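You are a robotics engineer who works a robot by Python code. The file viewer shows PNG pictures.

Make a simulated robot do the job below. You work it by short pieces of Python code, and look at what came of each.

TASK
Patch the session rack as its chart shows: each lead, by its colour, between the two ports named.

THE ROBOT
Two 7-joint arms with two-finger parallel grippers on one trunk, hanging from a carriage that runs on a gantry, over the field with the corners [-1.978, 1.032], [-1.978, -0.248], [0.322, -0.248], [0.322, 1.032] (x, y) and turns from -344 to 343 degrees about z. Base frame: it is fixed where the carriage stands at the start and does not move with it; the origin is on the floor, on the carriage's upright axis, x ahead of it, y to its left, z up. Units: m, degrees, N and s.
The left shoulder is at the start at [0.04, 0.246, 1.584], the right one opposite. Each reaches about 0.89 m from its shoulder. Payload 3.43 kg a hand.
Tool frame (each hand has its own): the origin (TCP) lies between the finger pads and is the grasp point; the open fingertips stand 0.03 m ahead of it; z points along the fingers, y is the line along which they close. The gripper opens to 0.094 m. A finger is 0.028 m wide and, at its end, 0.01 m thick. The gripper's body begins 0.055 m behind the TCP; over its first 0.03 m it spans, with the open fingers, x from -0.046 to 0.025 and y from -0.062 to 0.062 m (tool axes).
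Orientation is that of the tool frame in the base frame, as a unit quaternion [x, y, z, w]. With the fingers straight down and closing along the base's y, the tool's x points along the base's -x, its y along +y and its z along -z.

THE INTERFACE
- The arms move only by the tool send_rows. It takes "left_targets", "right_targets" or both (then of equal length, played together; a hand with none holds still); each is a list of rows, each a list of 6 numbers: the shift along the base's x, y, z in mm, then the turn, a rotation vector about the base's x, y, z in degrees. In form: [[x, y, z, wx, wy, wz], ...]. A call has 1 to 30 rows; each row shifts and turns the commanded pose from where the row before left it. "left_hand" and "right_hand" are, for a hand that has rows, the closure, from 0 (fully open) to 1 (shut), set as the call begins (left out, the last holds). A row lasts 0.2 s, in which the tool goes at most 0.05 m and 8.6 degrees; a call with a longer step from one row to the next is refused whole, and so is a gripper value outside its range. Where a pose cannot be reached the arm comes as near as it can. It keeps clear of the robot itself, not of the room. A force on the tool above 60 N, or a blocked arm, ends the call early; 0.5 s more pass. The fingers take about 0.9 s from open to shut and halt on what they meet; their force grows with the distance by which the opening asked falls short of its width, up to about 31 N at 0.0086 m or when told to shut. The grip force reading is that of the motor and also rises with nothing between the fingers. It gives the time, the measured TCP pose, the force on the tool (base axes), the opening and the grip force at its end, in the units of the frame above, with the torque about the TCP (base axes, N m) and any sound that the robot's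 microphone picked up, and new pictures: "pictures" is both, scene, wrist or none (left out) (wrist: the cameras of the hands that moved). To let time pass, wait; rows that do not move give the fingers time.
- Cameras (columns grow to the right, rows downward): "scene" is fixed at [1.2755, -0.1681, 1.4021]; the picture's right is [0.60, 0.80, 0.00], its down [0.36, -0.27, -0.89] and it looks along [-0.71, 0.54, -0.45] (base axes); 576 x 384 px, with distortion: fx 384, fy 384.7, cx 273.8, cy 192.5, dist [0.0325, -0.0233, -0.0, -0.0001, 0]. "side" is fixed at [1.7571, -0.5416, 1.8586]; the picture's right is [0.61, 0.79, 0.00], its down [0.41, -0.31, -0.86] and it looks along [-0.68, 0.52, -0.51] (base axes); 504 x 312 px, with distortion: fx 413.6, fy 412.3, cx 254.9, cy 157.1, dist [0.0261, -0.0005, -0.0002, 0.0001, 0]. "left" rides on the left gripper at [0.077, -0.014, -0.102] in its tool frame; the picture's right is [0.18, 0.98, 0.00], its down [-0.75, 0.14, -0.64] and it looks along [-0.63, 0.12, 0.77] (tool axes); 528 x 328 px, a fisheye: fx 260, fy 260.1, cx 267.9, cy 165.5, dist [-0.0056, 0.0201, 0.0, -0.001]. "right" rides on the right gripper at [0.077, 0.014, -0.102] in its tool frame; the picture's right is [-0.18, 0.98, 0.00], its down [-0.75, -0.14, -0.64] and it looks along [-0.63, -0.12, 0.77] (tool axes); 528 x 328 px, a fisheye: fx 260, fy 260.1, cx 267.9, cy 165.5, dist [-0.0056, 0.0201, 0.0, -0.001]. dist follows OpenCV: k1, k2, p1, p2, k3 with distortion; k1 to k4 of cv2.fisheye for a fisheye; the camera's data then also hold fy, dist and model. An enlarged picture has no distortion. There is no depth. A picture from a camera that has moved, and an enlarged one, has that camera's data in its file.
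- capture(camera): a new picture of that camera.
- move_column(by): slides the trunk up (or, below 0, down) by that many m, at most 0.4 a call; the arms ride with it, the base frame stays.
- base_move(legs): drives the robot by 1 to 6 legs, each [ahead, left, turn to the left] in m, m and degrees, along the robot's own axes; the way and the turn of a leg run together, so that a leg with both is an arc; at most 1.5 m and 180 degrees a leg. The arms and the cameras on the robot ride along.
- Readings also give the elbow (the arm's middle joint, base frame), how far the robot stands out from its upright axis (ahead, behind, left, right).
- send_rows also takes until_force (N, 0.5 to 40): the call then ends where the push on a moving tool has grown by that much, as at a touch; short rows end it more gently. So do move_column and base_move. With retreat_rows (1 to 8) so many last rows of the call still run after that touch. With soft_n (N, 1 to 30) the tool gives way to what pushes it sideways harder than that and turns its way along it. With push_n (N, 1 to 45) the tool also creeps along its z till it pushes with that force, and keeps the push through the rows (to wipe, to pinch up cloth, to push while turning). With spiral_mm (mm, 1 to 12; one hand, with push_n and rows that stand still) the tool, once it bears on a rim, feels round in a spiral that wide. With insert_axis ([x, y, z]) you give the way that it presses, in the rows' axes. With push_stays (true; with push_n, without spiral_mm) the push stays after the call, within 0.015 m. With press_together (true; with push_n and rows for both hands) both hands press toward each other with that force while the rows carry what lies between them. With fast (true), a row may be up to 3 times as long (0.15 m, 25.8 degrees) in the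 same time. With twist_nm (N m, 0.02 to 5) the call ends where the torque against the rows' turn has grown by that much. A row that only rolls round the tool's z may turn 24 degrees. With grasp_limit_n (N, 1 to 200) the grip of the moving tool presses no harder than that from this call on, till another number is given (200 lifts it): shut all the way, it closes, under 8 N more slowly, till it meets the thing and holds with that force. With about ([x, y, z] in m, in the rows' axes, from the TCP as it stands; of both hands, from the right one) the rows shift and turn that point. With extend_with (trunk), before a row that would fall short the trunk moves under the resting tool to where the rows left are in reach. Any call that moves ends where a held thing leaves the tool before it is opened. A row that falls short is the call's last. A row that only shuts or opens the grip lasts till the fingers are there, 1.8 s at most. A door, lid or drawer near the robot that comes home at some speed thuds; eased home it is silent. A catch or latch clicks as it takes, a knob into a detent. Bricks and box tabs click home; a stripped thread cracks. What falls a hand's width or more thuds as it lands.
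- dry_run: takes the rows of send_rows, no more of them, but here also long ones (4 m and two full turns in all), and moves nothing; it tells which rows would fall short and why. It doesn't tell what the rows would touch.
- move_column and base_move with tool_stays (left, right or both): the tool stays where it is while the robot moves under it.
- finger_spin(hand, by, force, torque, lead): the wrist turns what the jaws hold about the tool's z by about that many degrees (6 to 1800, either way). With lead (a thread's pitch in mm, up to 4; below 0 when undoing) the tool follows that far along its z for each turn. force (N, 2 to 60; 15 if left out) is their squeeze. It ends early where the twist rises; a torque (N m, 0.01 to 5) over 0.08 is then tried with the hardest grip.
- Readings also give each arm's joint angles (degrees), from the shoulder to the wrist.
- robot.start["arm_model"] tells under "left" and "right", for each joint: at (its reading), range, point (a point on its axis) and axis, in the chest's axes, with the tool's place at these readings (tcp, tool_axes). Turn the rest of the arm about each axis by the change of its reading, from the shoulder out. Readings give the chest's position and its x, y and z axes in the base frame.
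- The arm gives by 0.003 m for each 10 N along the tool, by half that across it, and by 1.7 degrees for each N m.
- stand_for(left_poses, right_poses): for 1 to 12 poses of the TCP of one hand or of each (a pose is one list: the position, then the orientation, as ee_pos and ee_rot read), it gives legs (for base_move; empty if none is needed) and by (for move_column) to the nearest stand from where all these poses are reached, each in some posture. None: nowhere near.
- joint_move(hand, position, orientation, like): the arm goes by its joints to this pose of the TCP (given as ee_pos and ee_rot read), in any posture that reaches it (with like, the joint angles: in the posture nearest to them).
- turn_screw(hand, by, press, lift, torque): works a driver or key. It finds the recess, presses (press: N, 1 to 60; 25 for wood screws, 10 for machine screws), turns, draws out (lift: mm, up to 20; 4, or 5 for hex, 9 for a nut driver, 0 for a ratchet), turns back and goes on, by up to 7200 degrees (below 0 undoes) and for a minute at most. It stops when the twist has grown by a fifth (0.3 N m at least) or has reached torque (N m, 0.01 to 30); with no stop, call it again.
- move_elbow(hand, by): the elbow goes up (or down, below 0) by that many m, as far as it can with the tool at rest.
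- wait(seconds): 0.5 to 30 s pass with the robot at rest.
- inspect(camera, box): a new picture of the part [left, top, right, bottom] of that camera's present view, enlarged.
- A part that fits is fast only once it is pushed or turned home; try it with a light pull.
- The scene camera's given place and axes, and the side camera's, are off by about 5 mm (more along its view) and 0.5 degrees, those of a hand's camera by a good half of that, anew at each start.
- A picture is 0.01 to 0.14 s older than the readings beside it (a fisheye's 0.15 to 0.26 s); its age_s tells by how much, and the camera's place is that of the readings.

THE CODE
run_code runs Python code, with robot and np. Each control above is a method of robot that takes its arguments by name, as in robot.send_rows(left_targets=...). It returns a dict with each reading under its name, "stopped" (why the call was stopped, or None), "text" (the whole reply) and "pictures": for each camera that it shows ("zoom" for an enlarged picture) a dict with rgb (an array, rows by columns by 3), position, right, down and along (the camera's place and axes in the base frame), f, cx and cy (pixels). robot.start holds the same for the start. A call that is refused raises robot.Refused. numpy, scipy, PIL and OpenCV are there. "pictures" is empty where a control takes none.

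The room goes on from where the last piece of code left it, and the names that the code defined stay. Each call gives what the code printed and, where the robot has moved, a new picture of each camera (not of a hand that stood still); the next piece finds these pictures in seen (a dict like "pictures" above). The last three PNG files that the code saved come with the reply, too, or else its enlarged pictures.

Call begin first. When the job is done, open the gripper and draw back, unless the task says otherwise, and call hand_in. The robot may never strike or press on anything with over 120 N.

Request:
begin()

```text
The code runs in /workdir/runs/start0.
clock: 0.0
left_ee_pos: [0.2968, 0.3542, 1.2546]
left_ee_rot: [0.0, 1.0, 0.0, 0.0]
left_contact_force: [0.4, 0.5, -0.5]
left_moment: [0.0, 0.0, 0.03]
left_gripper_width: 0.0941
left_grasp_force: 0.0
left_joint angles: [-39.0, 118.4, 11.6, 136.4, -53.1, -5.3, 147.4]
left_elbow: [0.1702, 0.5425, 1.6988]
right_ee_pos: [0.4616, 0.036, 1.2117]
right_ee_rot: [0.0, 1.0, 0.0, 0.0]
right_contact_force: [0.0, 0.1, -0.1]
right_moment: [0.02, 0.02, -0.04]
right_gripper_width: 0.0939
right_grasp_force: 0.0
right_joint angles: [22.5, -9.8, -38.0, 89.4, 15.9, -113.9, 24.0]
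right_elbow: [0.1891, -0.1703, 1.2914]
trunk travel left (down, up): [-0.737, 0.044]
robot x, y, heading: [0.0003, -0.0044, 0.1]
stands out: [0.513, 0.094, 0.625, 0.312]
chest position: [0.0002, -0.0005, 1.5846]
chest axes: [[1.0, 0.0, 0.0], [0.0, 1.0, 0.0], [0.0, 0.0, 1.0]]
at 0 s; pictures: scene, right, left, side
```

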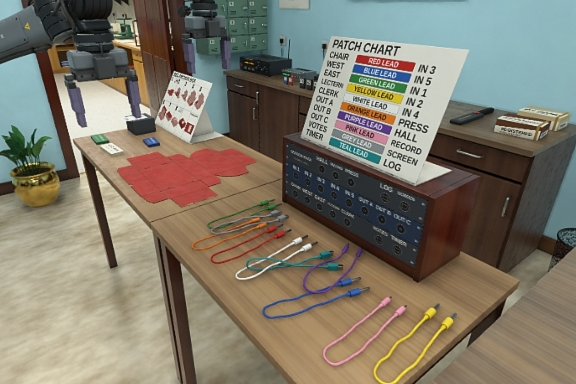

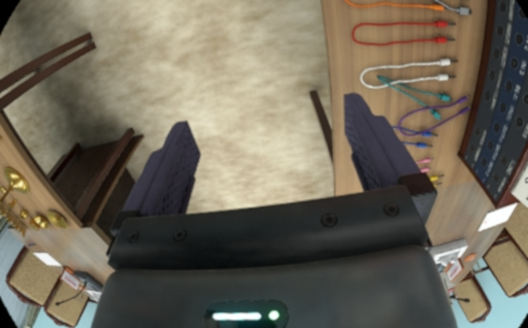

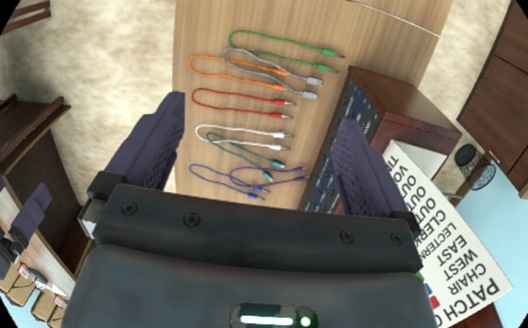

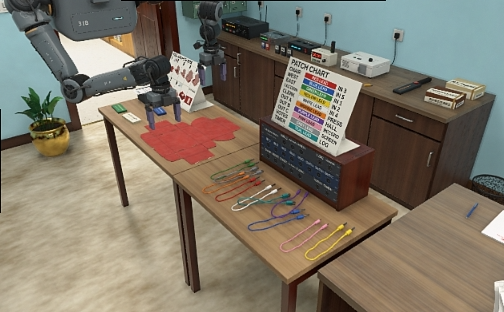

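```python
from PIL import Image
import cv2, json
print(robot.start.keys())
print({k:v for k,v in robot.start.items() if k not in('pictures','text')})
def save(p,name):
    Image.fromarray(p['rgb']).save(name)
for cam,p in robot.start['pictures'].items():
    print(cam,{k:v for k,v in p.items() if k!='rgb'})
r=robot.inspect(camera='scene',box=[295,30,475,190]); print(r['text']); save(r['pictures']['zoom'],'a.png')
r=robot.inspect(camera='scene',box=[275,130,445,290]); save(r['pictures']['zoom'],'b.png')
r=robot.inspect(camera='scene',box=[180,180,470,384]); save(r['pictures']['zoom'],'c.png')
print({k:v for k,v in r['pictures']['zoom'].items() if k!='rgb'}, r['pictures']['zoom']['rgb'].shape)
```

```text
dict_keys(['stopped', 'text', 'clock', 'left_ee_pos', 'left_ee_rot', 'left_contact_force', 'left_moment', 'left_gripper_width', 'left_grasp_force', 'left_joint angles', 'left_elbow', 'right_ee_pos', 'right_ee_rot', 'right_contact_force', 'right_moment', 'right_gripper_width', 'right_grasp_force', 'right_joint angles', 'right_elbow', 'trunk travel left (down, up)', 'robot x, y, heading', 'stands out', 'chest position', 'chest axes', 'pictures', 'arm_model'])
{'stopped': None, 'clock': 0.0, 'left_ee_pos': [0.2968, 0.3542, 1.2546], 'left_ee_rot': [0.0, 1.0, 0.0, 0.0], 'left_contact_force': [0.4, 0.5, -0.5], 'left_moment': [0.0, 0.0, 0.03], 'left_gripper_width': 0.0941, 'left_grasp_force': 0.0, 'left_joint angles': [-39.0, 118.4, 11.6, 136.4, -53.1, -5.3, 147.4], 'left_elbow': [0.1702, 0.5425, 1.6988], 'right_ee_pos': [0.4616, 0.036, 1.2117], 'right_ee_rot': [0.0, 1.0, 0.0, 0.0], 'right_contact_force': [0.0, 0.1, -0.1], 'right_moment': [0.02, 0.02, -0.04], 'right_gripper_width': 0.0939, 'right_grasp_force': 0.0, 'right_joint angles': [22.5, -9.8, -38.0, 89.4, 15.9, -113.9, 24.0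], 'right_elbow': [0.1891, -0.1703, 1.2914], 'trunk travel left (down, up)': [-0.737, 0.044], 'robot x, y, heading': [0.0003, -0.0044, 0.1], 'stands out': [0.513, 0.094, 0.625, 0.312], 'chest position': [0.0002, -0.0005, 1.5846], 'chest axes': [[1.0, 0.0, 0.0], [0.0, 1.0, 0.0], [0.0, 0.0, 1.0]], 'arm_model': {'left': {'at': [-39.01, 118.38, 11.59, 136.44, -53.09, -5.31, 147.36], 'range': [[-66.0, 170.0], [-23.0, 147.0], [-147.0, 147.0], [2.0, 144.0], [-84.0, 84.0], [-115.0, 115.0], [-172.0, 172.0]], 'point': [[0.04, 0.1732, 0.0], [0.04, 0.2462, 0.0], [0.0704, 0.3356, 0.0376], [0.1686, 0.5413, 0.1101], [0.3037, 0.359, -0.062], [0.2976, 0.3551, -0.1398], [0.2976, 0.355, -0.1948]], 'axis': [[0.0, -1.0, 0.0], [0.777, 0.0, -0.6295], [-0.2992, -0.8799, -0.3693], [-0.3864, 0.4655, -0.7962], [-0.8384, -0.5371, 0.0928], [-0.5394, 0.842, -0.0002], [0.0001, 0.0003, 1.0]], 'slides': [False, False, False, False, False, False, False], 'tcp': [0.2975, 0.355, -0.3298], 'tool_axes': [[-1.0, -0.0001, 0.0001], [-0.0001, 1.0, -0.0003], [-0.0001, -0.0003, -1.0]]}, 'right': {'at': [22.46, -9.83, -37.97, 89.42, 15.9, -113.85, 24.0], 'range': [[-66.0, 170.0], [-23.0, 147.0], [-147.0, 147.0], [2.0, 144.0], [-84.0, 84.0], [-115.0, 115.0], [-172.0, 172.0]], 'point': [[0.04, -0.1732, 0.0], [0.04, -0.2462, 0.0], [0.0783, -0.2288, -0.0925], [0.1891, -0.1694, -0.296], [0.3965, 0.0078, -0.2145], [0.4619, 0.0369, -0.1829], [0.4619, 0.0369, -0.2379]], 'axis': [[0.0, -1.0, 0.0], [-0.9241, 0.0, -0.3821], [0.3765, 0.1706, -0.9106], [0.62, -0.7768, 0.1107], [0.3695, 0.1645, -0.9146], [0.4066, -0.9136, 0.0], [0.0, 0.0, -1.0]], 'slides': [False, False, False, False, False, False, False], 'tcp': [0.4619, 0.0369, -0.3729], 'tool_axes': [[-1.0, 0.0, 0.0], [0.0, 1.0, 0.0], [0.0, 0.0, -1.0]]}}}
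scene {'position': array([ 1.2755, -0.1681,  1.4021]), 'right': array([0.6009, 0.7993, 0.    ]), 'down': array([ 0.3619, -0.2721, -0.8916]), 'along': array([-0.7127,  0.5358, -0.4528]), 'f': 384.0, 'cx': 273.8, 'cy': 192.5, 'fy': 384.7, 'dist': array([ 0.0325, -0.0233, -0.    , -0.0001,  0.    ]), 'model': 'radial', 'age_s': 0.037}
right {'position': array([0.385 , 0.0519, 1.312 ]), 'right': array([1.839e-01, 9.829e-01, 8.000e-04]), 'down': array([ 0.7529, -0.1415,  0.6427]), 'along': array([ 0.6318, -0.1176, -0.7661]), 'f': 260.0, 'cx': 267.9, 'cy': 165.5, 'fy': 260.1, 'dist': array([-0.0056,  0.0201,  0.    , -0.001 ]), 'model': 'fisheye', 'age_s': 0.193}
left {'position': array([0.2202, 0.3415, 1.3573]), 'right': array([-1.852e-01,  9.827e-01,  1.000e-04]), 'down': array([0.7533, 0.142 , 0.6422]), 'along': array([ 0.6311,  0.119 , -0.7665]), 'f': 260.0, 'cx': 267.9, 'cy': 165.5, 'fy': 260.1, 'dist': array([-0.0056,  0.0201,  0.    , -0.001 ]), 'model': 'fisheye', 'age_s': 0.232}
side {'position': array([ 1.7571, -0.5416,  1.8586]), 'right': array([0.61  , 0.7924, 0.    ]), 'down': array([ 0.4051, -0.3118, -0.8594]), 'along': array([-0.681 ,  0.5243, -0.5112]), 'f': 413.6, 'cx': 254.9, 'cy': 157.1, 'fy': 412.3, 'dist': array([ 0.0261, -0.0005, -0.0002,  0.0001,  0.    ]), 'model': 'radial', 'age_s': 0.049}
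2.42 times; it has an f, cx and cy of its own
{'position': array([ 1.2755, -0.1681,  1.4021]), 'right': array([0.6009, 0.7993, 0.    ]), 'down': array([ 0.3619, -0.2721, -0.8916]), 'along': array([-0.7127,  0.5358, -0.4528]), 'f': 728.7, 'cx': 191.8, 'cy': 23.7, 'age_s': 0.037} (384, 576, 3)
at 0 s; pictures: a.png, b.png, c.png
```

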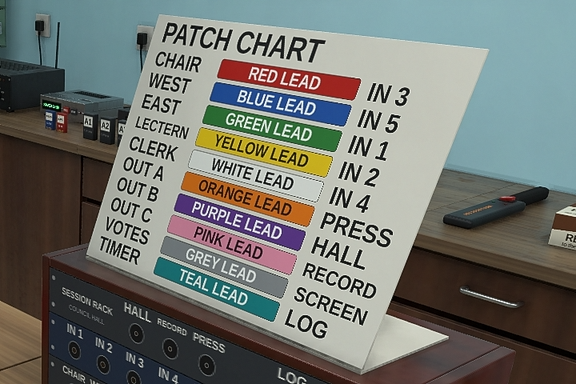

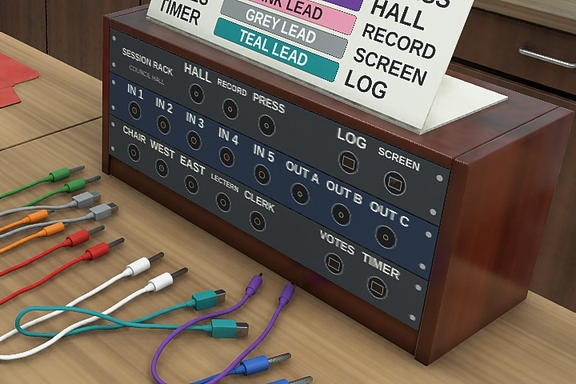

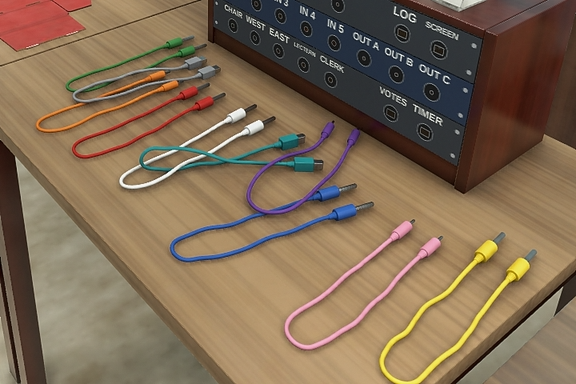

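```python
from scipy.spatial.transform import Rotation as Rot
from scipy.optimize import least_squares
np.set_printoptions(precision=4,suppress=True,linewidth=150)
def ray(p,u,v):
    f=p['f'];fy=p.get('fy',f)
    K=np.array([[f,0,p['cx']],[0,fy,p['cy']],[0,0,1.]])
    m=p.get('model')
    if m=='fisheye':
        xd=(u-p['cx'])/f; yd=(v-p['cy'])/fy; td=np.hypot(xd,yd); k=p['dist']; t=td
        for _ in range(20):
            t=td/(1+k[0]*t**2+k[1]*t**4+k[2]*t**6+k[3]*t**8)
        s=np.sin(t)/max(td,1e-9); d=np.array([xd*s,yd*s,np.cos(t)])
    elif m=='radial':
        x,y=cv2.undistortPoints(np.array([[[u,v]]],float),K,np.array(p['dist'],float))[0,0]; d=np.array([x,y,1])
    else:
        d=np.array([(u-p['cx'])/f,(v-p['cy'])/fy,1])
    d=d[0]*np.array(p['right'])+d[1]*np.array(p['down'])+d[2]*np.array(p['along'])
    return np.array(p['position'],float),d/np.linalg.norm(d)
def proj(p,X):
    X=np.atleast_2d(np.array(X,float))-np.array(p['position'])
    c=X@np.array([p['right'],p['down'],p['along']]).T
    f=p['f'];fy=p.get('fy',f);m=p.get('model')
    if m=='fisheye':
        r=np.hypot(c[:,0],c[:,1]);t=np.arctan2(r,c[:,2]);k=p['dist']
        td=t*(1+k[0]*t**2+k[1]*t**4+k[2]*t**6+k[3]*t**8); x=c[:,0]/r*td;y=c[:,1]/r*td
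    else:
        x=c[:,0]/c[:,2];y=c[:,1]/c[:,2]
        if m=='radial':
            k=p['dist'];r2=x*x+y*y;s=1+k[0]*r2+k[1]*r2*r2+k[4]*r2**3
            x,y=x*s+2*k[2]*x*y+k[3]*(r2+2*x*x),y*s+k[2]*(r2+2*y*y)+2*k[3]*x*y
    return np.squeeze(np.c_[f*x+p['cx'],fy*y+p['cy']])
def onplane(p,u,v,ax,val):
    o,d=ray(p,u,v); return o+d*(val-o[ax])/d[ax]
def tri(obs):
    A=np.zeros((3,3));b=np.zeros(3);rs=[]
    for p,u,v in obs:
        o,d=ray(p,u,v);M=np.eye(3)-np.outer(d,d);A+=M;b+=M@o;rs.append((o,M))
    X=np.linalg.solve(A,b); return X,[round(float(np.linalg.norm(M@(X-o))*1000),2) for o,M in rs]
def zoom(cam,box,name=None):
    p=robot.inspect(camera=cam,box=[int(round(b)) for b in box])['pictures']['zoom']
    if name: save(p,name)
    return p
S0=robot.start['pictures']
zs=zoom('scene',[300,225,380,305],'a.png')
zl=zoom('left',[180,15,400,215],'b.png')
zp=zoom('scene',[345,175,425,255],'c.png')
for name,o in dict(green1=[(S0['scene'],264,202),(S0['left'],328,53)],red2=[(S0['scene'],279,234),(S0['left'],277,115)],white1=[(S0['scene'],296,241),(S0['left'],277,135)],racktl=[(S0['scene'],283,137),(S0['left'],351,66)]).items():
    print(name,tri(o))
```

```text
green1 (array([0.3411, 0.4977, 0.7854]), [4.23, 4.23])
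red2 (array([0.5247, 0.4194, 0.7829]), [3.42, 3.42])
white1 (array([0.5838, 0.433 , 0.784 ]), [1.77, 1.77])
racktl (array([0.3343, 0.5274, 0.9858]), [43.32, 43.32])
at 0 s; pictures: a.png, b.png, c.png
```

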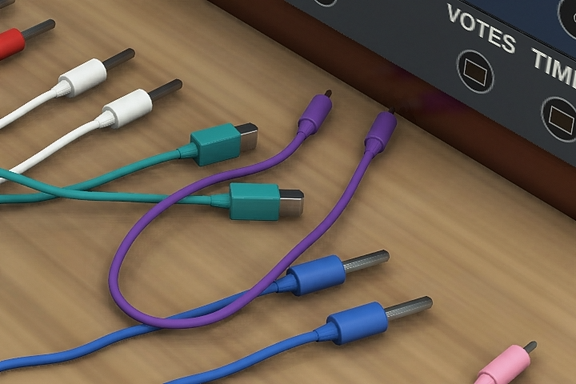

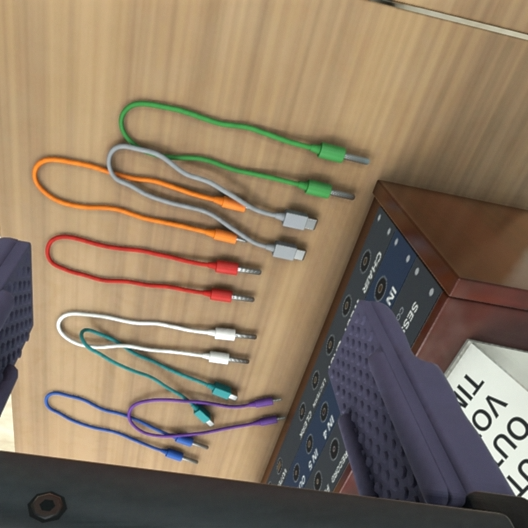

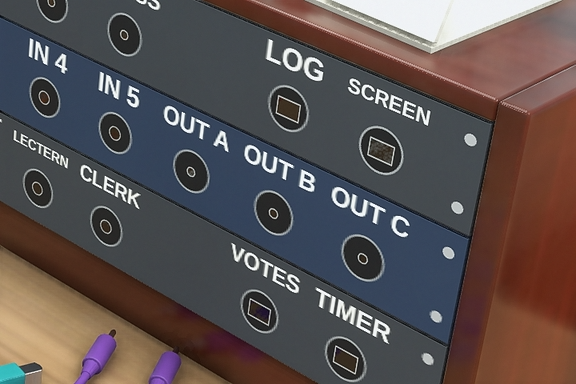

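```python
z1=zoom('scene',[40,0,170,140],'a.png')
z2=zoom('side',[120,0,250,140],'b.png')
z3=zoom('scene',[160,0,260,85],'c.png')
print(robot.start['text'])
```

```text
clock: 0.0
left_ee_pos: [0.2968, 0.3542, 1.2546]
left_ee_rot: [0.0, 1.0, 0.0, 0.0]
left_contact_force: [0.4, 0.5, -0.5]
left_moment: [0.0, 0.0, 0.03]
left_gripper_width: 0.0941
left_grasp_force: 0.0
left_joint angles: [-39.0, 118.4, 11.6, 136.4, -53.1, -5.3, 147.4]
left_elbow: [0.1702, 0.5425, 1.6988]
right_ee_pos: [0.4616, 0.036, 1.2117]
right_ee_rot: [0.0, 1.0, 0.0, 0.0]
right_contact_force: [0.0, 0.1, -0.1]
right_moment: [0.02, 0.02, -0.04]
right_gripper_width: 0.0939
right_grasp_force: 0.0
right_joint angles: [22.5, -9.8, -38.0, 89.4, 15.9, -113.9, 24.0]
right_elbow: [0.1891, -0.1703, 1.2914]
trunk travel left (down, up): [-0.737, 0.044]
robot x, y, heading: [0.0003, -0.0044, 0.1]
stands out: [0.513, 0.094, 0.625, 0.312]
chest position: [0.0002, -0.0005, 1.5846]
chest axes: [[1.0, 0.0, 0.0], [0.0, 1.0, 0.0], [0.0, 0.0, 1.0]]
at 0 s; pictures: a.png, b.png, c.png
```

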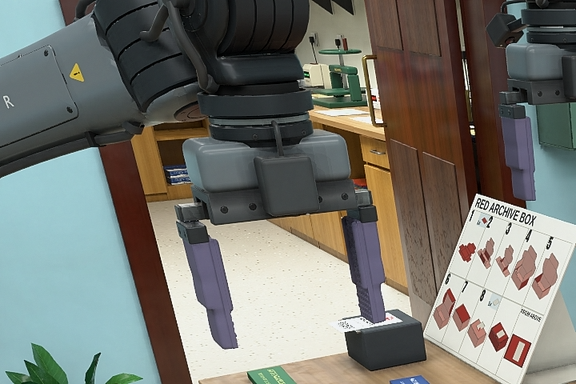

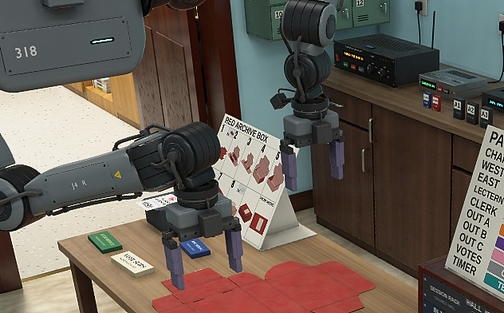

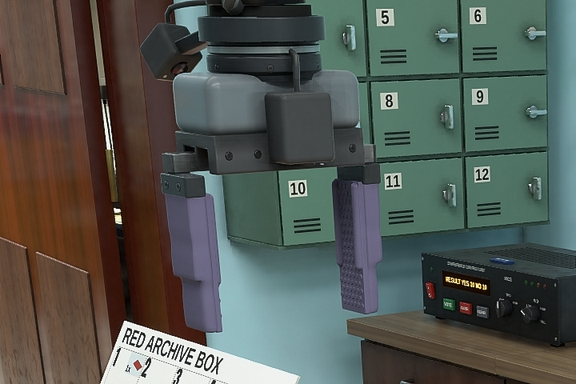

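```python
AM=robot.start['arm_model']
def rotm(a,ang):
    a=np.array(a,float);a/=np.linalg.norm(a);K=np.array([[0,-a[2],a[1]],[a[2],0,-a[0]],[-a[1],a[0],0]]);return np.eye(3)+np.sin(ang)*K+(1-np.cos(ang))*K@K
def fk(h,q):
    m=AM[h];R=np.eye(3);t=np.zeros(3);pts=[]
    for i in range(7):
        p=np.array(m['point'][i]);pts.append(R@p+t)
        Ri=rotm(m['axis'][i],np.radians(q[i]-m['at'][i]))
        t=R@(p-Ri@p)+t;R=R@Ri
    return R@np.array(m['tcp'])+t,R@np.array(m['tool_axes']).T,np.array(pts)
def ik(h,P,R,q0,w=0.002):
    rg=np.array(AM[h]['range']);mid=rg.mean(1);half=(rg[:,1]-rg[:,0])/2
    def f(q):
        p,r,_=fk(h,q)
        return np.r_[(p-P)*10,Rot.from_matrix(r@R.T).as_rotvec()*2,w*((q-mid)/half)**3*5]
    s=least_squares(f,np.clip(q0,rg[:,0]+1,rg[:,1]-1),bounds=(rg[:,0],rg[:,1]),max_nfev=60,x_scale=50)
    return s.x,np.linalg.norm(s.fun[:6]),np.min(np.minimum(s.x-rg[:,0],rg[:,1]-s.x))
def Rtool(tilt,yaw=0,camtop=False):
    t=np.radians(tilt);z=np.array([0,np.cos(t),-np.sin(t)]);x=np.array([0,np.sin(t),np.cos(t)])*(1 if camtop else -1)
    R=np.c_[x,np.cross(z,x),z];return rotm([0,0,1],np.radians(yaw))@R
def tochest(P,R,bx,by,hd,cz):
    Rc=rotm([0,0,1],np.radians(hd));return Rc.T@(np.array(P)-[bx,by,cz]),Rc.T@R,Rc
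print(fk('right',[0]*7),fk('left',[0]*7))
rng=np.random.default_rng(0)
import time
t0=time.time()
for camtop in (False,True):
  for hd,bx,by,cz in [(90,.32,0.0,1.4),(60,.32,0.05,1.4)]:
    for P in [(.4,.53,.85),(.65,.42,.79),(.95,.42,.79)]:
        Pc,Rc,RR=tochest(P,Rtool(50,0,camtop),bx,by,hd,cz)
        rg=np.array(AM['right']['range']);sol=[ik('right',Pc,Rc,rng.uniform(rg[:,0],rg[:,1])) for _ in range(6)]
        sol=[s for s in sol if s[1]<.02];sol.sort(key=lambda s:-s[2])
        print(camtop,hd,P,(sol[0][0].round(0),round(sol[0][2])) if sol else None)
print(time.time()-t0)
```

```text
(array([ 0.04  , -0.2462, -0.89  ]), array([[-1.    , -0.0002, -0.    ],
       [-0.0002,  1.    , -0.    ],
       [ 0.    , -0.    , -1.    ]]), array([[ 0.04  , -0.1732,  0.    ],
       [ 0.04  , -0.2462,  0.    ],
       [ 0.0401, -0.2461, -0.1016],
       [ 0.0713, -0.2462, -0.3388],
       [ 0.0401, -0.2461, -0.6218],
       [ 0.0401, -0.2462, -0.7   ],
       [ 0.0401, -0.2462, -0.755 ]])) (array([ 0.0398,  0.2462, -0.89  ]), array([[-1.    , -0.    , -0.0001],
       [-0.    ,  1.    , -0.0001],
       [ 0.0001, -0.0001, -1.    ]]), array([[ 0.04  ,  0.1732,  0.    ],
       [ 0.04  ,  0.2462,  0.    ],
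       [ 0.0399,  0.2462, -0.1016],
       [ 0.0712,  0.2461, -0.3388],
       [ 0.0399,  0.2461, -0.6218],
       [ 0.0399,  0.2461, -0.7   ],
       [ 0.0399,  0.2462, -0.755 ]]))
False 90 (0.4, 0.53, 0.85) (array([ 29.,  23., -72.,  81.,   6., -56.,  68.]), 46)
False 90 (0.65, 0.42, 0.79) (array([  8.,  52., -62.,  90.,  11., -31.,  67.]), 54)
False 90 (0.95, 0.42, 0.79) (array([  4.,  57., -38.,  52., -10.,  11.,  62.]), 50)
False 60 (0.4, 0.53, 0.85) (array([ 33.,  -1., -84.,  66.,   2., -48.,  58.]), 22)
False 60 (0.65, 0.42, 0.79) (array([ 19.,  29., -62.,  79.,  -6., -28.,  45.]), 52)
False 60 (0.95, 0.42, 0.79) (array([ 42.,   3.,  71.,  24.,  -2., -47., -93.]), 22)
True 90 (0.4, 0.53, 0.85) (array([ 42.,  25., -89.,  81.,  -5., -56., -87.]), 48)
True 90 (0.65, 0.42, 0.79) (array([  -2.,   48.,  -47.,   90.,    8.,  -30., -121.]), 51)
True 90 (0.95, 0.42, 0.79) (array([  10.,   60.,  -55.,   53.,   -2.,   12., -107.]), 51)
True 60 (0.4, 0.53, 0.85) (array([  64.,  -12., -127.,   65.,  -20.,  -39.,  -52.]), 11)
True 60 (0.65, 0.42, 0.79) (array([  36.,   32.,  -89.,   79.,   -0.,  -27., -114.]), 55)
True 60 (0.95, 0.42, 0.79) (array([ 42.,   3.,  70.,  24.,  -3., -47.,  88.]), 22)
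7.177126407623291
at 0 s; pictures: none, as the robot has not moved
```

```python
r=robot.base_move(legs=[[0,0,90],[0.0,-0.31,0]]);print(r['text'])
```

```text
clock: 6.1
left_ee_pos: [-0.0469, 0.2975, 1.2548]
left_ee_rot: [0.71, -0.704, 0.0, -0.001]
left_contact_force: [0.7, -0.7, -0.7]
left_moment: [0.01, 0.02, 0.0]
left_gripper_width: 0.0941
left_grasp_force: 0.0
left_joint angles: [-39.0, 118.4, 11.6, 136.4, -53.1, -5.3, 147.4]
left_elbow: [-0.2324, 0.1657, 1.69]
right_ee_pos: [0.2694, 0.4634, 1.211]
right_ee_rot: [0.71, -0.704, 0.0, -0.001]
right_contact_force: [-0.2, -0.9, 0.4]
right_moment: [-0.02, 0.04, -0.01]
right_gripper_width: 0.0939
right_grasp_force: 0.0
right_joint angles: [22.4, -9.8, -38.0, 89.4, 15.9, -113.9, 24.0]
right_elbow: [0.4771, 0.1935, 1.2891]
trunk travel left (down, up): [-0.737, 0.044]
robot x, y, heading: [0.3132, -0.0006, 90.5]
stands out: [0.513, 0.094, 0.625, 0.313]
chest position: [0.3108, 0.0031, 1.5846]
chest axes: [[-0.009, 1.0, 0.0], [-1.0, -0.009, -0.0001], [-0.0001, 0.0, 1.0]]
at 6 s; pictures: scene, right, left, side
```

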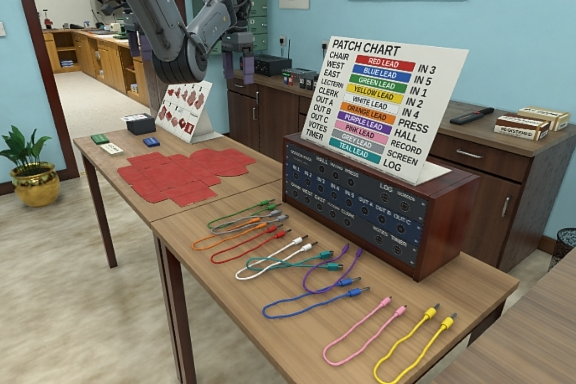

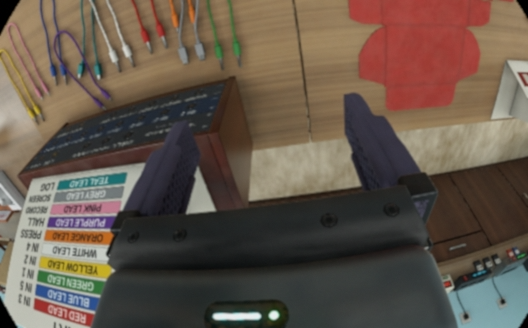

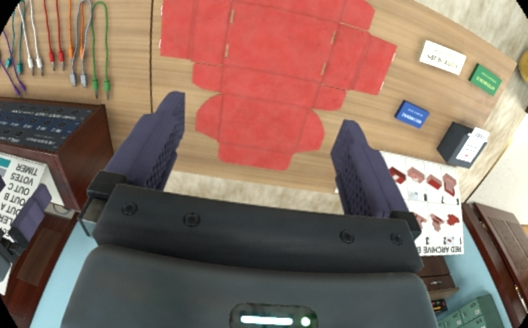

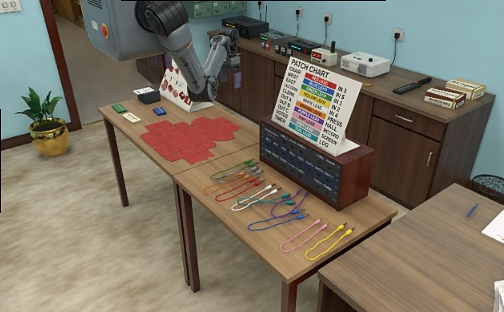

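```python
ST={'r':r}
def upd(r):
    ST['r']=r
    if r.get('stopped'): print('STOPPED:',r['stopped'])
    return r
def pose(h='right',r=None):
    r=r or ST['r'];return np.array(r[h+'_ee_pos']),Rot.from_quat(r[h+'_ee_rot']).as_matrix()
def quat(R): return [float(x) for x in Rot.from_matrix(R).as_quat()]
def chest():
    r=ST['r'];return np.array(r['chest position']),np.array(r['chest axes']).T
def ikb(h,P,R,q0):
    c,Rc=chest();return ik(h,Rc.T@(np.array(P)-c),Rc.T@R,np.array(q0,float))
def brief(h='right',r=None):
    r=r or ST['r'];print('t',r['clock'],'pos',r[h+'_ee_pos'],'F',r[h+'_contact_force'],'M',r[h+'_moment'],'w',r[h+'_gripper_width'],'gf',r[h+'_grasp_force'],'q',r[h+'_joint angles'],'elb',r[h+'_elbow'])
P=[.6,.30,1.2];R=Rtool(65)
q=ikb('right',P,R,[5,55,-60,100,10,-40,65]);print(q)
r=upd(robot.joint_move(hand='right',position=P,orientation=quat(R),like=[float(x) for x in q[0]]));print(r['text'])
r=upd(robot.move_column(by=-0.18));brief()
```

```text
(array([ 23.2062,  79.4002, -59.5131, 143.1311, -52.0758, -53.3087, 130.1164]), np.float64(0.00013533356959377253), np.float64(0.8689236936155567))
clock: 10.0
left_ee_pos: [-0.0465, 0.2977, 1.2549]
left_ee_rot: [0.71, -0.704, 0.0, -0.001]
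left_contact_force: [0.7, -0.4, -0.2]
left_moment: [-0.01, 0.01, 0.0]
left_gripper_width: 0.0941
left_grasp_force: 0.2
left_joint angles: [-39.0, 118.4, 11.6, 136.4, -53.1, -5.3, 147.4]
left_elbow: [-0.2325, 0.1671, 1.6958]
right_ee_pos: [0.6014, 0.2998, 1.2]
right_ee_rot: [-0.69, 0.691, 0.154, 0.152]
right_contact_force: [0.2, -0.2, -0.5]
right_moment: [0.0, -0.02, 0.0]
right_gripper_width: 0.0939
right_grasp_force: 0.1
right_joint angles: [19.8, 79.3, -55.9, 143.1, -52.2, -53.1, 129.7]
right_elbow: [0.8835, 0.0908, 1.5081]
trunk travel left (down, up): [-0.737, 0.044]
robot x, y, heading: [0.3079, 0.0027, 90.6]
stands out: [0.362, 0.094, 0.625, 0.646]
chest position: [0.3113, 0.0031, 1.5845]
chest axes: [[-0.0091, 1.0, 0.0], [-1.0, -0.0091, 0.0], [0.0, 0.0, 1.0]]
t 12.7 pos [0.6005, 0.2987, 1.0216] F [0.8, 0.3, 0.0] M [0.04, 0.0, 0.02] w 0.0939 gf 0.0 q [21.9, 79.4, -58.2, 143.0, -51.9, -53.1, 129.8] elb [0.8861, 0.0968, 1.3282]
at 13 s; pictures: scene, right, left, side
```

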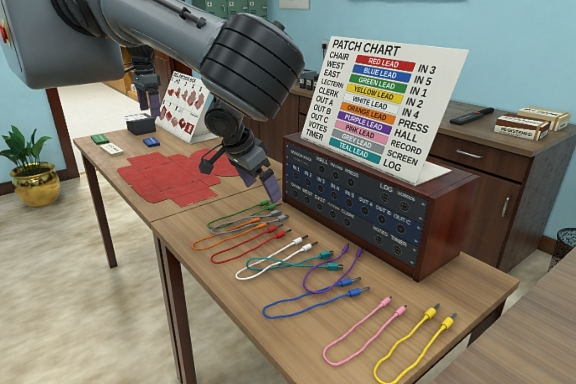

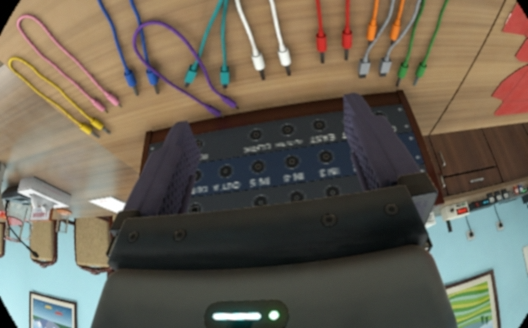

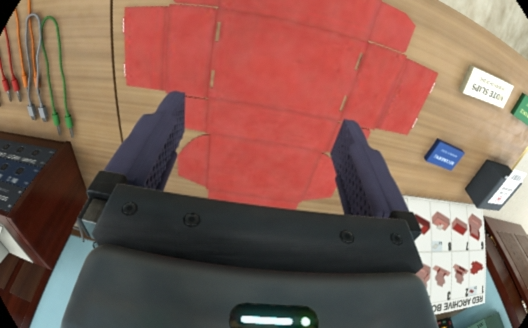

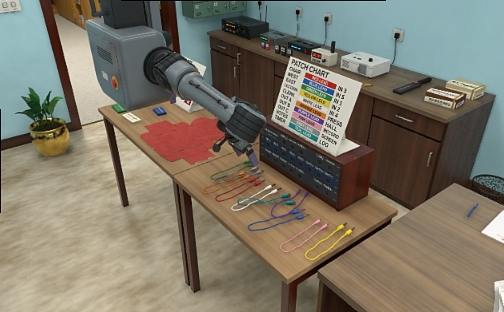

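```python
def rows_to(P0,R0,P1,R1,step=30,rstep=6):
    d=(np.array(P1)-P0)*1000;w=np.degrees(Rot.from_matrix(R1@R0.T).as_rotvec())
    n=int(max(1,np.ceil(np.linalg.norm(d)/step),np.ceil(np.linalg.norm(w)/rstep)))
    return [[float(x) for x in np.r_[d/n,w/n]]]*n
def send(rows,h='right',grip=None,**kw):
    a={h+'_targets':rows}
    if grip is not None:a[h+'_hand']=float(grip)
    return upd(robot.send_rows(**a,**kw))
def goto(P=None,R=None,h='right',step=30,rstep=6,grip=None,fix=0,**kw):
    P0,R0=pose(h);P=P0 if P is None else np.array(P,float);R=R0 if R is None else R
    rows=rows_to(P0,R0,P,R,step,rstep)
    while rows:
        r=send(rows[:30],h,grip,**kw);rows=rows[30:]
        if r['stopped']:return r
    for i in range(fix):
        P0,R0=pose(h)
        if np.linalg.norm(P0-P)<0.0003 and Rot.from_matrix(R@R0.T).magnitude()<np.radians(.25):break
        r=send(rows_to(P0,R0,P,R),h)
    return r
def rest(s=0.5): return upd(robot.wait(seconds=s))
def flip(p):
    q=dict(p);q['rgb']=p['rgb'][::-1,::-1].copy();H,W=p['rgb'].shape[:2]
    q['right']=-np.array(p['right']);q['down']=-np.array(p['down']);q['cx']=W-1-p['cx'];q['cy']=H-1-p['cy'];return q
def cap(cam): return robot.capture(camera=cam)['pictures'][cam]
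r=goto([.62,.40,.95],Rtool(65),fix=1);brief();rest();brief()
c=cap('right');z=zoom('right',[170,40,400,220]);save(flip(z),'a.png');print({k:v for k,v in z.items() if k!='rgb'},z['rgb'].shape)
print({k:v for k,v in c.items() if k!='rgb'})
```

```text
t 14.6 pos [0.6205, 0.4017, 0.9488] F [0.5, 0.6, 0.9] M [0.02, 0.01, 0.03] w 0.0939 gf 0.1 q [23.2, 68.1, -57.4, 119.4, -42.7, -46.2, 110.7] elb [0.8587, 0.1229, 1.2726]
t 15.1 pos [0.6206, 0.4016, 0.9488] F [0.0, 0.6, 0.0] M [0.03, 0.01, 0.0] w 0.0939 gf 0.0 q [23.2, 68.1, -57.4, 119.4, -42.7, -46.2, 110.7] elb [0.8587, 0.1229, 1.2726]
{'position': array([0.6067, 0.2886, 1.0079]), 'right': array([-0.9834,  0.1653,  0.076 ]), 'down': array([0.1385, 0.4089, 0.902 ]), 'along': array([ 0.1179,  0.8975, -0.425 ]), 'f': 507.0, 'cx': 218.5, 'cy': 351.4, 'age_s': 0.191} (528, 528, 3)
{'position': array([0.6067, 0.2886, 1.0079]), 'right': array([-0.9834,  0.1653,  0.076 ]), 'down': array([0.1385, 0.4089, 0.902 ]), 'along': array([ 0.1179,  0.8975, -0.425 ]), 'f': 260.0, 'cx': 267.9, 'cy': 165.5, 'fy': 260.1, 'dist': array([-0.0056,  0.0201,  0.    , -0.001 ]), 'model': 'fisheye', 'age_s': 0.191}
at 15 s; pictures: scene, right, side, a.png
```

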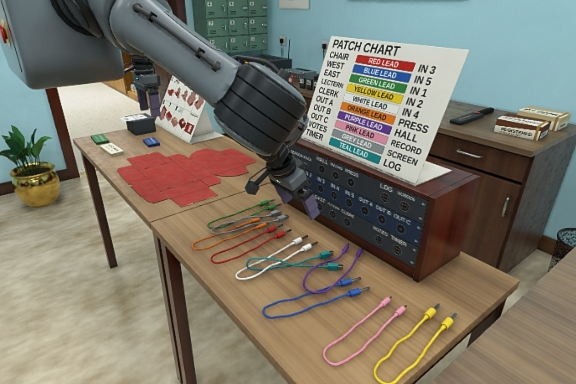

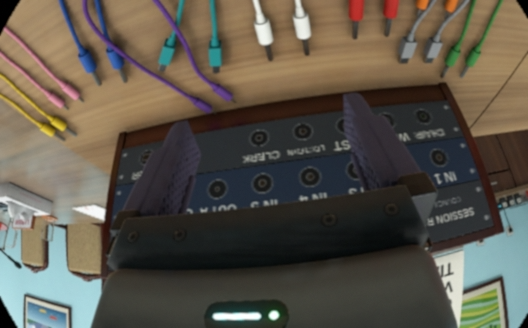

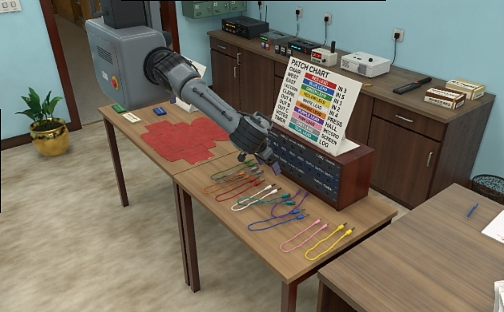

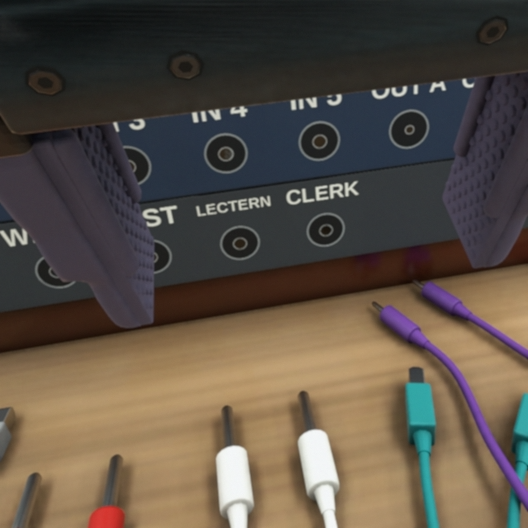

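```python
zf=flip(z)
for n,a,b in [('LECTERN',(239,243),(37,188)),('CLERK',(325,230),(105,226)),('IN4',(226,154),(44,98)),('IN5',(319,141),(115,133)),('OUTA',(409,129),(191,172))]:
    print(n,tri([(zf,*a),(zp,*b)]))
CMD={}
def sync(h='right'): CMD[h]=pose(h)
sync()
def csend(rows,h='right',grip=None,**kw):
    r=send(rows,h,grip,**kw)
    if r['stopped'] or any(k in kw for k in('push_n','soft_n','about')): sync(h)
    else:
        P,R=CMD[h]
        for w in rows: P=P+np.array(w[:3])/1000;R=Rot.from_rotvec(np.radians(w[3:])).as_matrix()@R
        CMD[h]=(P,R)
    return r
def go(P=None,R=None,h='right',step=30,rstep=6,grip=None,**kw):
    P0,R0=CMD[h];P=P0 if P is None else np.array(P,float);R=R0 if R is None else R
    rows=rows_to(P0,R0,P,R,step,rstep)
    while rows:
        r=csend(rows[:30],h,grip,**kw);rows=rows[30:]
        if r['stopped']:return r
    return r
def err(h='right'):
    P,R=pose(h);return (P-CMD[h][0])*1000,np.degrees(Rot.from_matrix(R@CMD[h][1].T).as_rotvec())
VIEWS=[]
def view(boxes=([170,20,380,220],)):
    rest();zs=[zoom('right',b) for b in boxes]
    VIEWS.append(dict(z=zs,meas=pose(),cmd=CMD['right'],q=ST['r']['right_joint angles'],full=cap('right')));print(err(),ST['r']['right_joint angles'])
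view()
for P,R in [([.53,.42,.94],Rtool(60)),([.45,.43,.95],Rtool(55)),([.52,.43,1.01],Rtool(58)),([.62,.43,1.01],Rtool(58)),([.74,.43,1.01],Rtool(58)),([.75,.43,.93],Rtool(58))]:
    go(P,R);view()
ims=[flip(v['z'][0])['rgb'] for v in VIEWS]
Image.fromarray(np.vstack([np.hstack(ims[1:4]),np.hstack(ims[4:7])])).save('a.png')
```

```text
LECTERN (array([0.5961, 0.5603, 0.8362]), [3.39, 3.39])
CLERK (array([0.651 , 0.5622, 0.835 ]), [3.29, 3.29])
IN4 (array([0.597 , 0.558 , 0.8984]), [2.43, 2.43])
IN5 (array([0.6513, 0.5615, 0.8972]), [2.58, 2.58])
OUTA (array([0.7069, 0.5632, 0.8963]), [2.78, 2.78])
(array([0., 0., 0.]), array([-0.    , -0.1582, -0.0353])) [23.2, 68.1, -57.4, 119.4, -42.7, -46.2, 110.7]
(array([-0.4, -0.5, -0.3]), array([-0.4139, -0.0573, -0.0993])) [25.7, 54.3, -61.3, 117.5, -40.3, -59.6, 109.3]
(array([-0.5, -1.5,  1.5]), array([-0.2823, -0.3091, -0.0974])) [29.1, 43.7, -68.1, 116.2, -30.2, -71.1, 103.2]
(array([-1. ,  0.1,  1.3]), array([-0.1537,  0.0664,  0.3562])) [18.7, 44.6, -37.3, 123.4, -74.3, -65.1, 124.7]
(array([-0.4, -1.8, -0.1]), array([-0.1537,  0.1111,  0.2004])) [8.2, 64.3, -30.2, 124.6, -52.1, -49.6, 108.7]
(array([-0. , -0.3,  0.7]), array([-0.1537,  0.1111,  0.2004])) [-5.0, 85.3, -25.8, 118.0, -31.4, -28.5, 101.7]
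(array([-0.9, -0.7,  1.4]), array([-0.1537,  0.1111,  0.2004])) [-5.8, 73.9, -29.9, 106.9, -23.8, -28.5, 87.2]
at 26 s; pictures: scene, right, side, a.png
```

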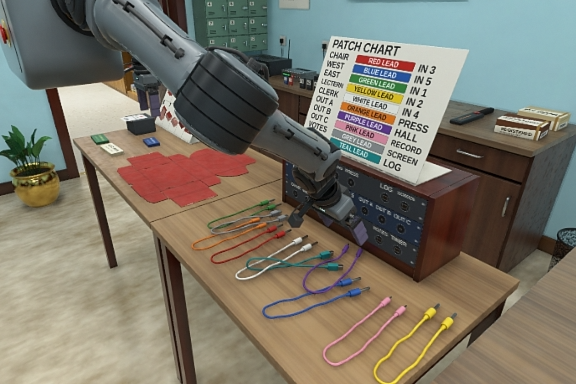

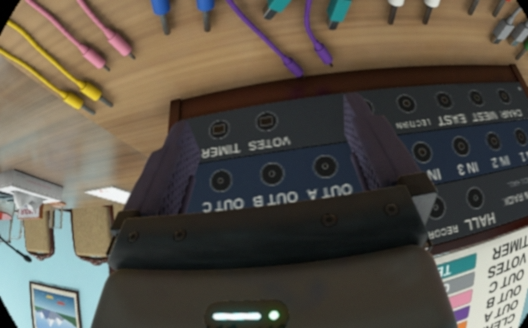

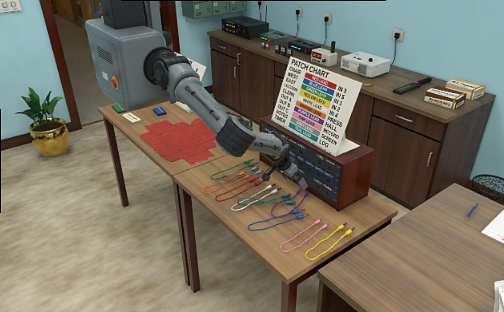

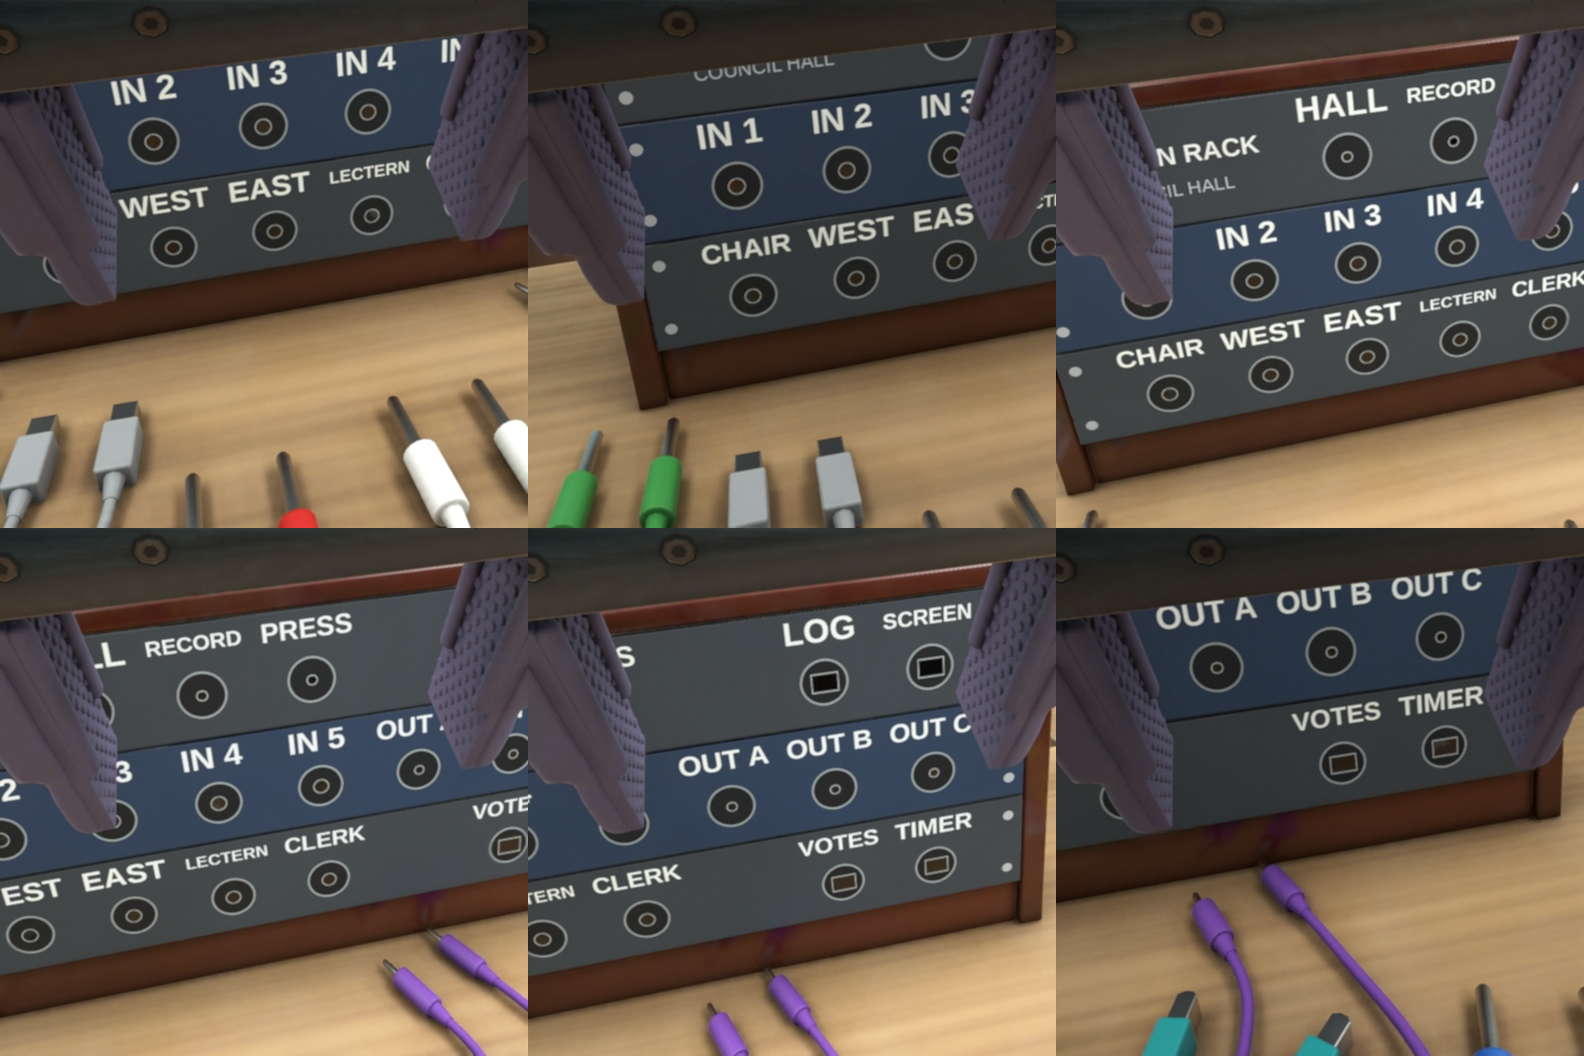

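```python
PORT={'CHAIR':(0,0),'WEST':(1,0),'EAST':(2,0),'LECTERN':(3,0),'CLERK':(4,0),'VOTES':(6,0),'TIMER':(7,0),
'IN1':(0,1),'IN2':(1,1),'IN3':(2,1),'IN4':(3,1),'IN5':(4,1),'OUTA':(5,1),'OUTB':(6,1),'OUTC':(7,1),
'HALL':(2,2),'RECORD':(3,2),'PRESS':(4,2),'LOG':(6,2),'SCREEN':(7,2)}
RK=dict(o=np.array([0.432,0.558,0.835]),yaw=0.01,dx=.055,dz=.062)
def ppos(n,K=None):
    K=K or RK;i,j=PORT[n];return K['o']+i*K['dx']*np.array([np.cos(K['yaw']),np.sin(K['yaw']),0])+np.array([0,0,j*K['dz']])
def rectify(p,C,ex,ey,hx,hy,res):
    xs=np.arange(-int(hx/res),int(hx/res)+1)*res;ys=np.arange(-int(hy/res),int(hy/res)+1)*res
    X,Y=np.meshgrid(xs,ys);W=np.array(C)+X[...,None]*np.array(ex)+Y[...,None]*np.array(ey)
    uv=proj(p,W.reshape(-1,3)).reshape(X.shape+(2,)).astype(np.float32)
    return cv2.remap(p['rgb'],uv[...,0],uv[...,1],cv2.INTER_CUBIC)
ims=[rectify(VIEWS[i]['z'][0],ppos(n),[1,0,0],[0,0,-1],.025,.025,.0001) for i,n in [(1,'IN3'),(4,'PRESS'),(5,'LOG')]]
Image.fromarray(np.hstack(ims)).save('a.png')
```

```text
at 26 s; pictures: a.png
```

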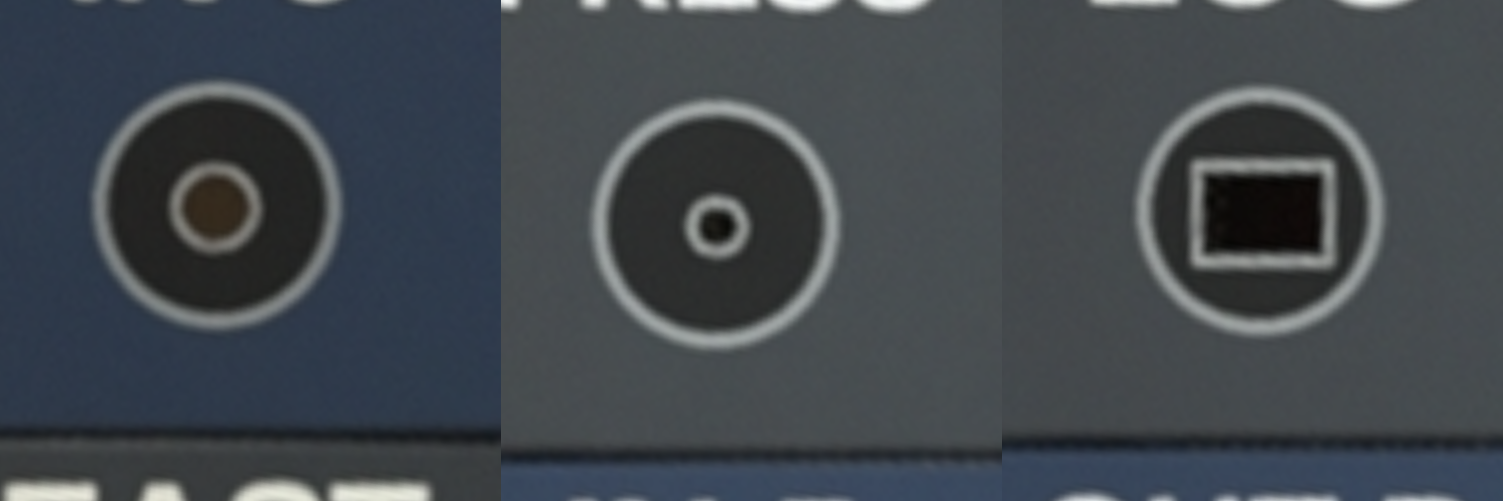

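```python
for P,R in [([.70,.42,.95],Rtool(60,28)),([.55,.42,.95],Rtool(60,-28)),([.60,.43,.97],Rtool(80)),([.60,.46,.90],Rtool(45)),([.60,.40,1.0],rotm([0,1,0],np.radians(25))@Rtool(55)),([.60,.40,1.0],rotm([0,1,0],np.radians(-25))@Rtool(55)),([.45,.33,.98],Rtool(55,-20))]:
    go(P,R);view()
SZ=[zoom('scene',b) for b in ([278,135,374,215],[335,170,431,265],[278,165,374,245])]
SD=[zoom('side',b) for b in ([255,120,345,215],)]
Image.fromarray(np.hstack([s['rgb'] for s in SZ])).save('a.png')
```

```text
(array([ 0.2, -0.8,  1.5]), array([-0.0049, -0.4011,  0.0189])) [-1.1, 76.0, -31.2, 109.7, -32.8, -16.1, 69.5]
(array([-2. , -1.1,  1.2]), array([-0.2782,  0.0387,  0.2882])) [3.1, 33.0, -25.8, 115.3, -58.3, -83.9, 119.8]
(array([-1.1, -1.1,  1.6]), array([-0.0219,  0.0737,  0.0878])) [-3.6, -5.2, 12.7, 114.4, -11.9, -100.3, -1.4]
(array([-0.4, -0.3,  0.6]), array([-0.1031, -0.1187, -0.1369])) [-17.7, -4.5, 12.2, 107.4, -11.7, -44.4, -1.0]
(array([-0.5,  0.4,  0.2]), array([-0.2009, -0.094 ,  0.3665])) [-13.0, 9.2, 29.0, 121.0, -83.1, -42.6, 77.9]
(array([-0.7,  0. ,  2.3]), array([-0.2502, -0.1926, -0.0315])) [15.3, 60.4, -58.4, 128.6, -4.4, -86.0, 63.7]
(array([-1.6, -0.4,  0.9]), array([-0.6159, -0.2226, -0.0893])) [27.2, 43.6, -81.3, 129.6, -4.9, -97.5, 105.6]
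at 44 s; pictures: scene, right, side, a.png
```

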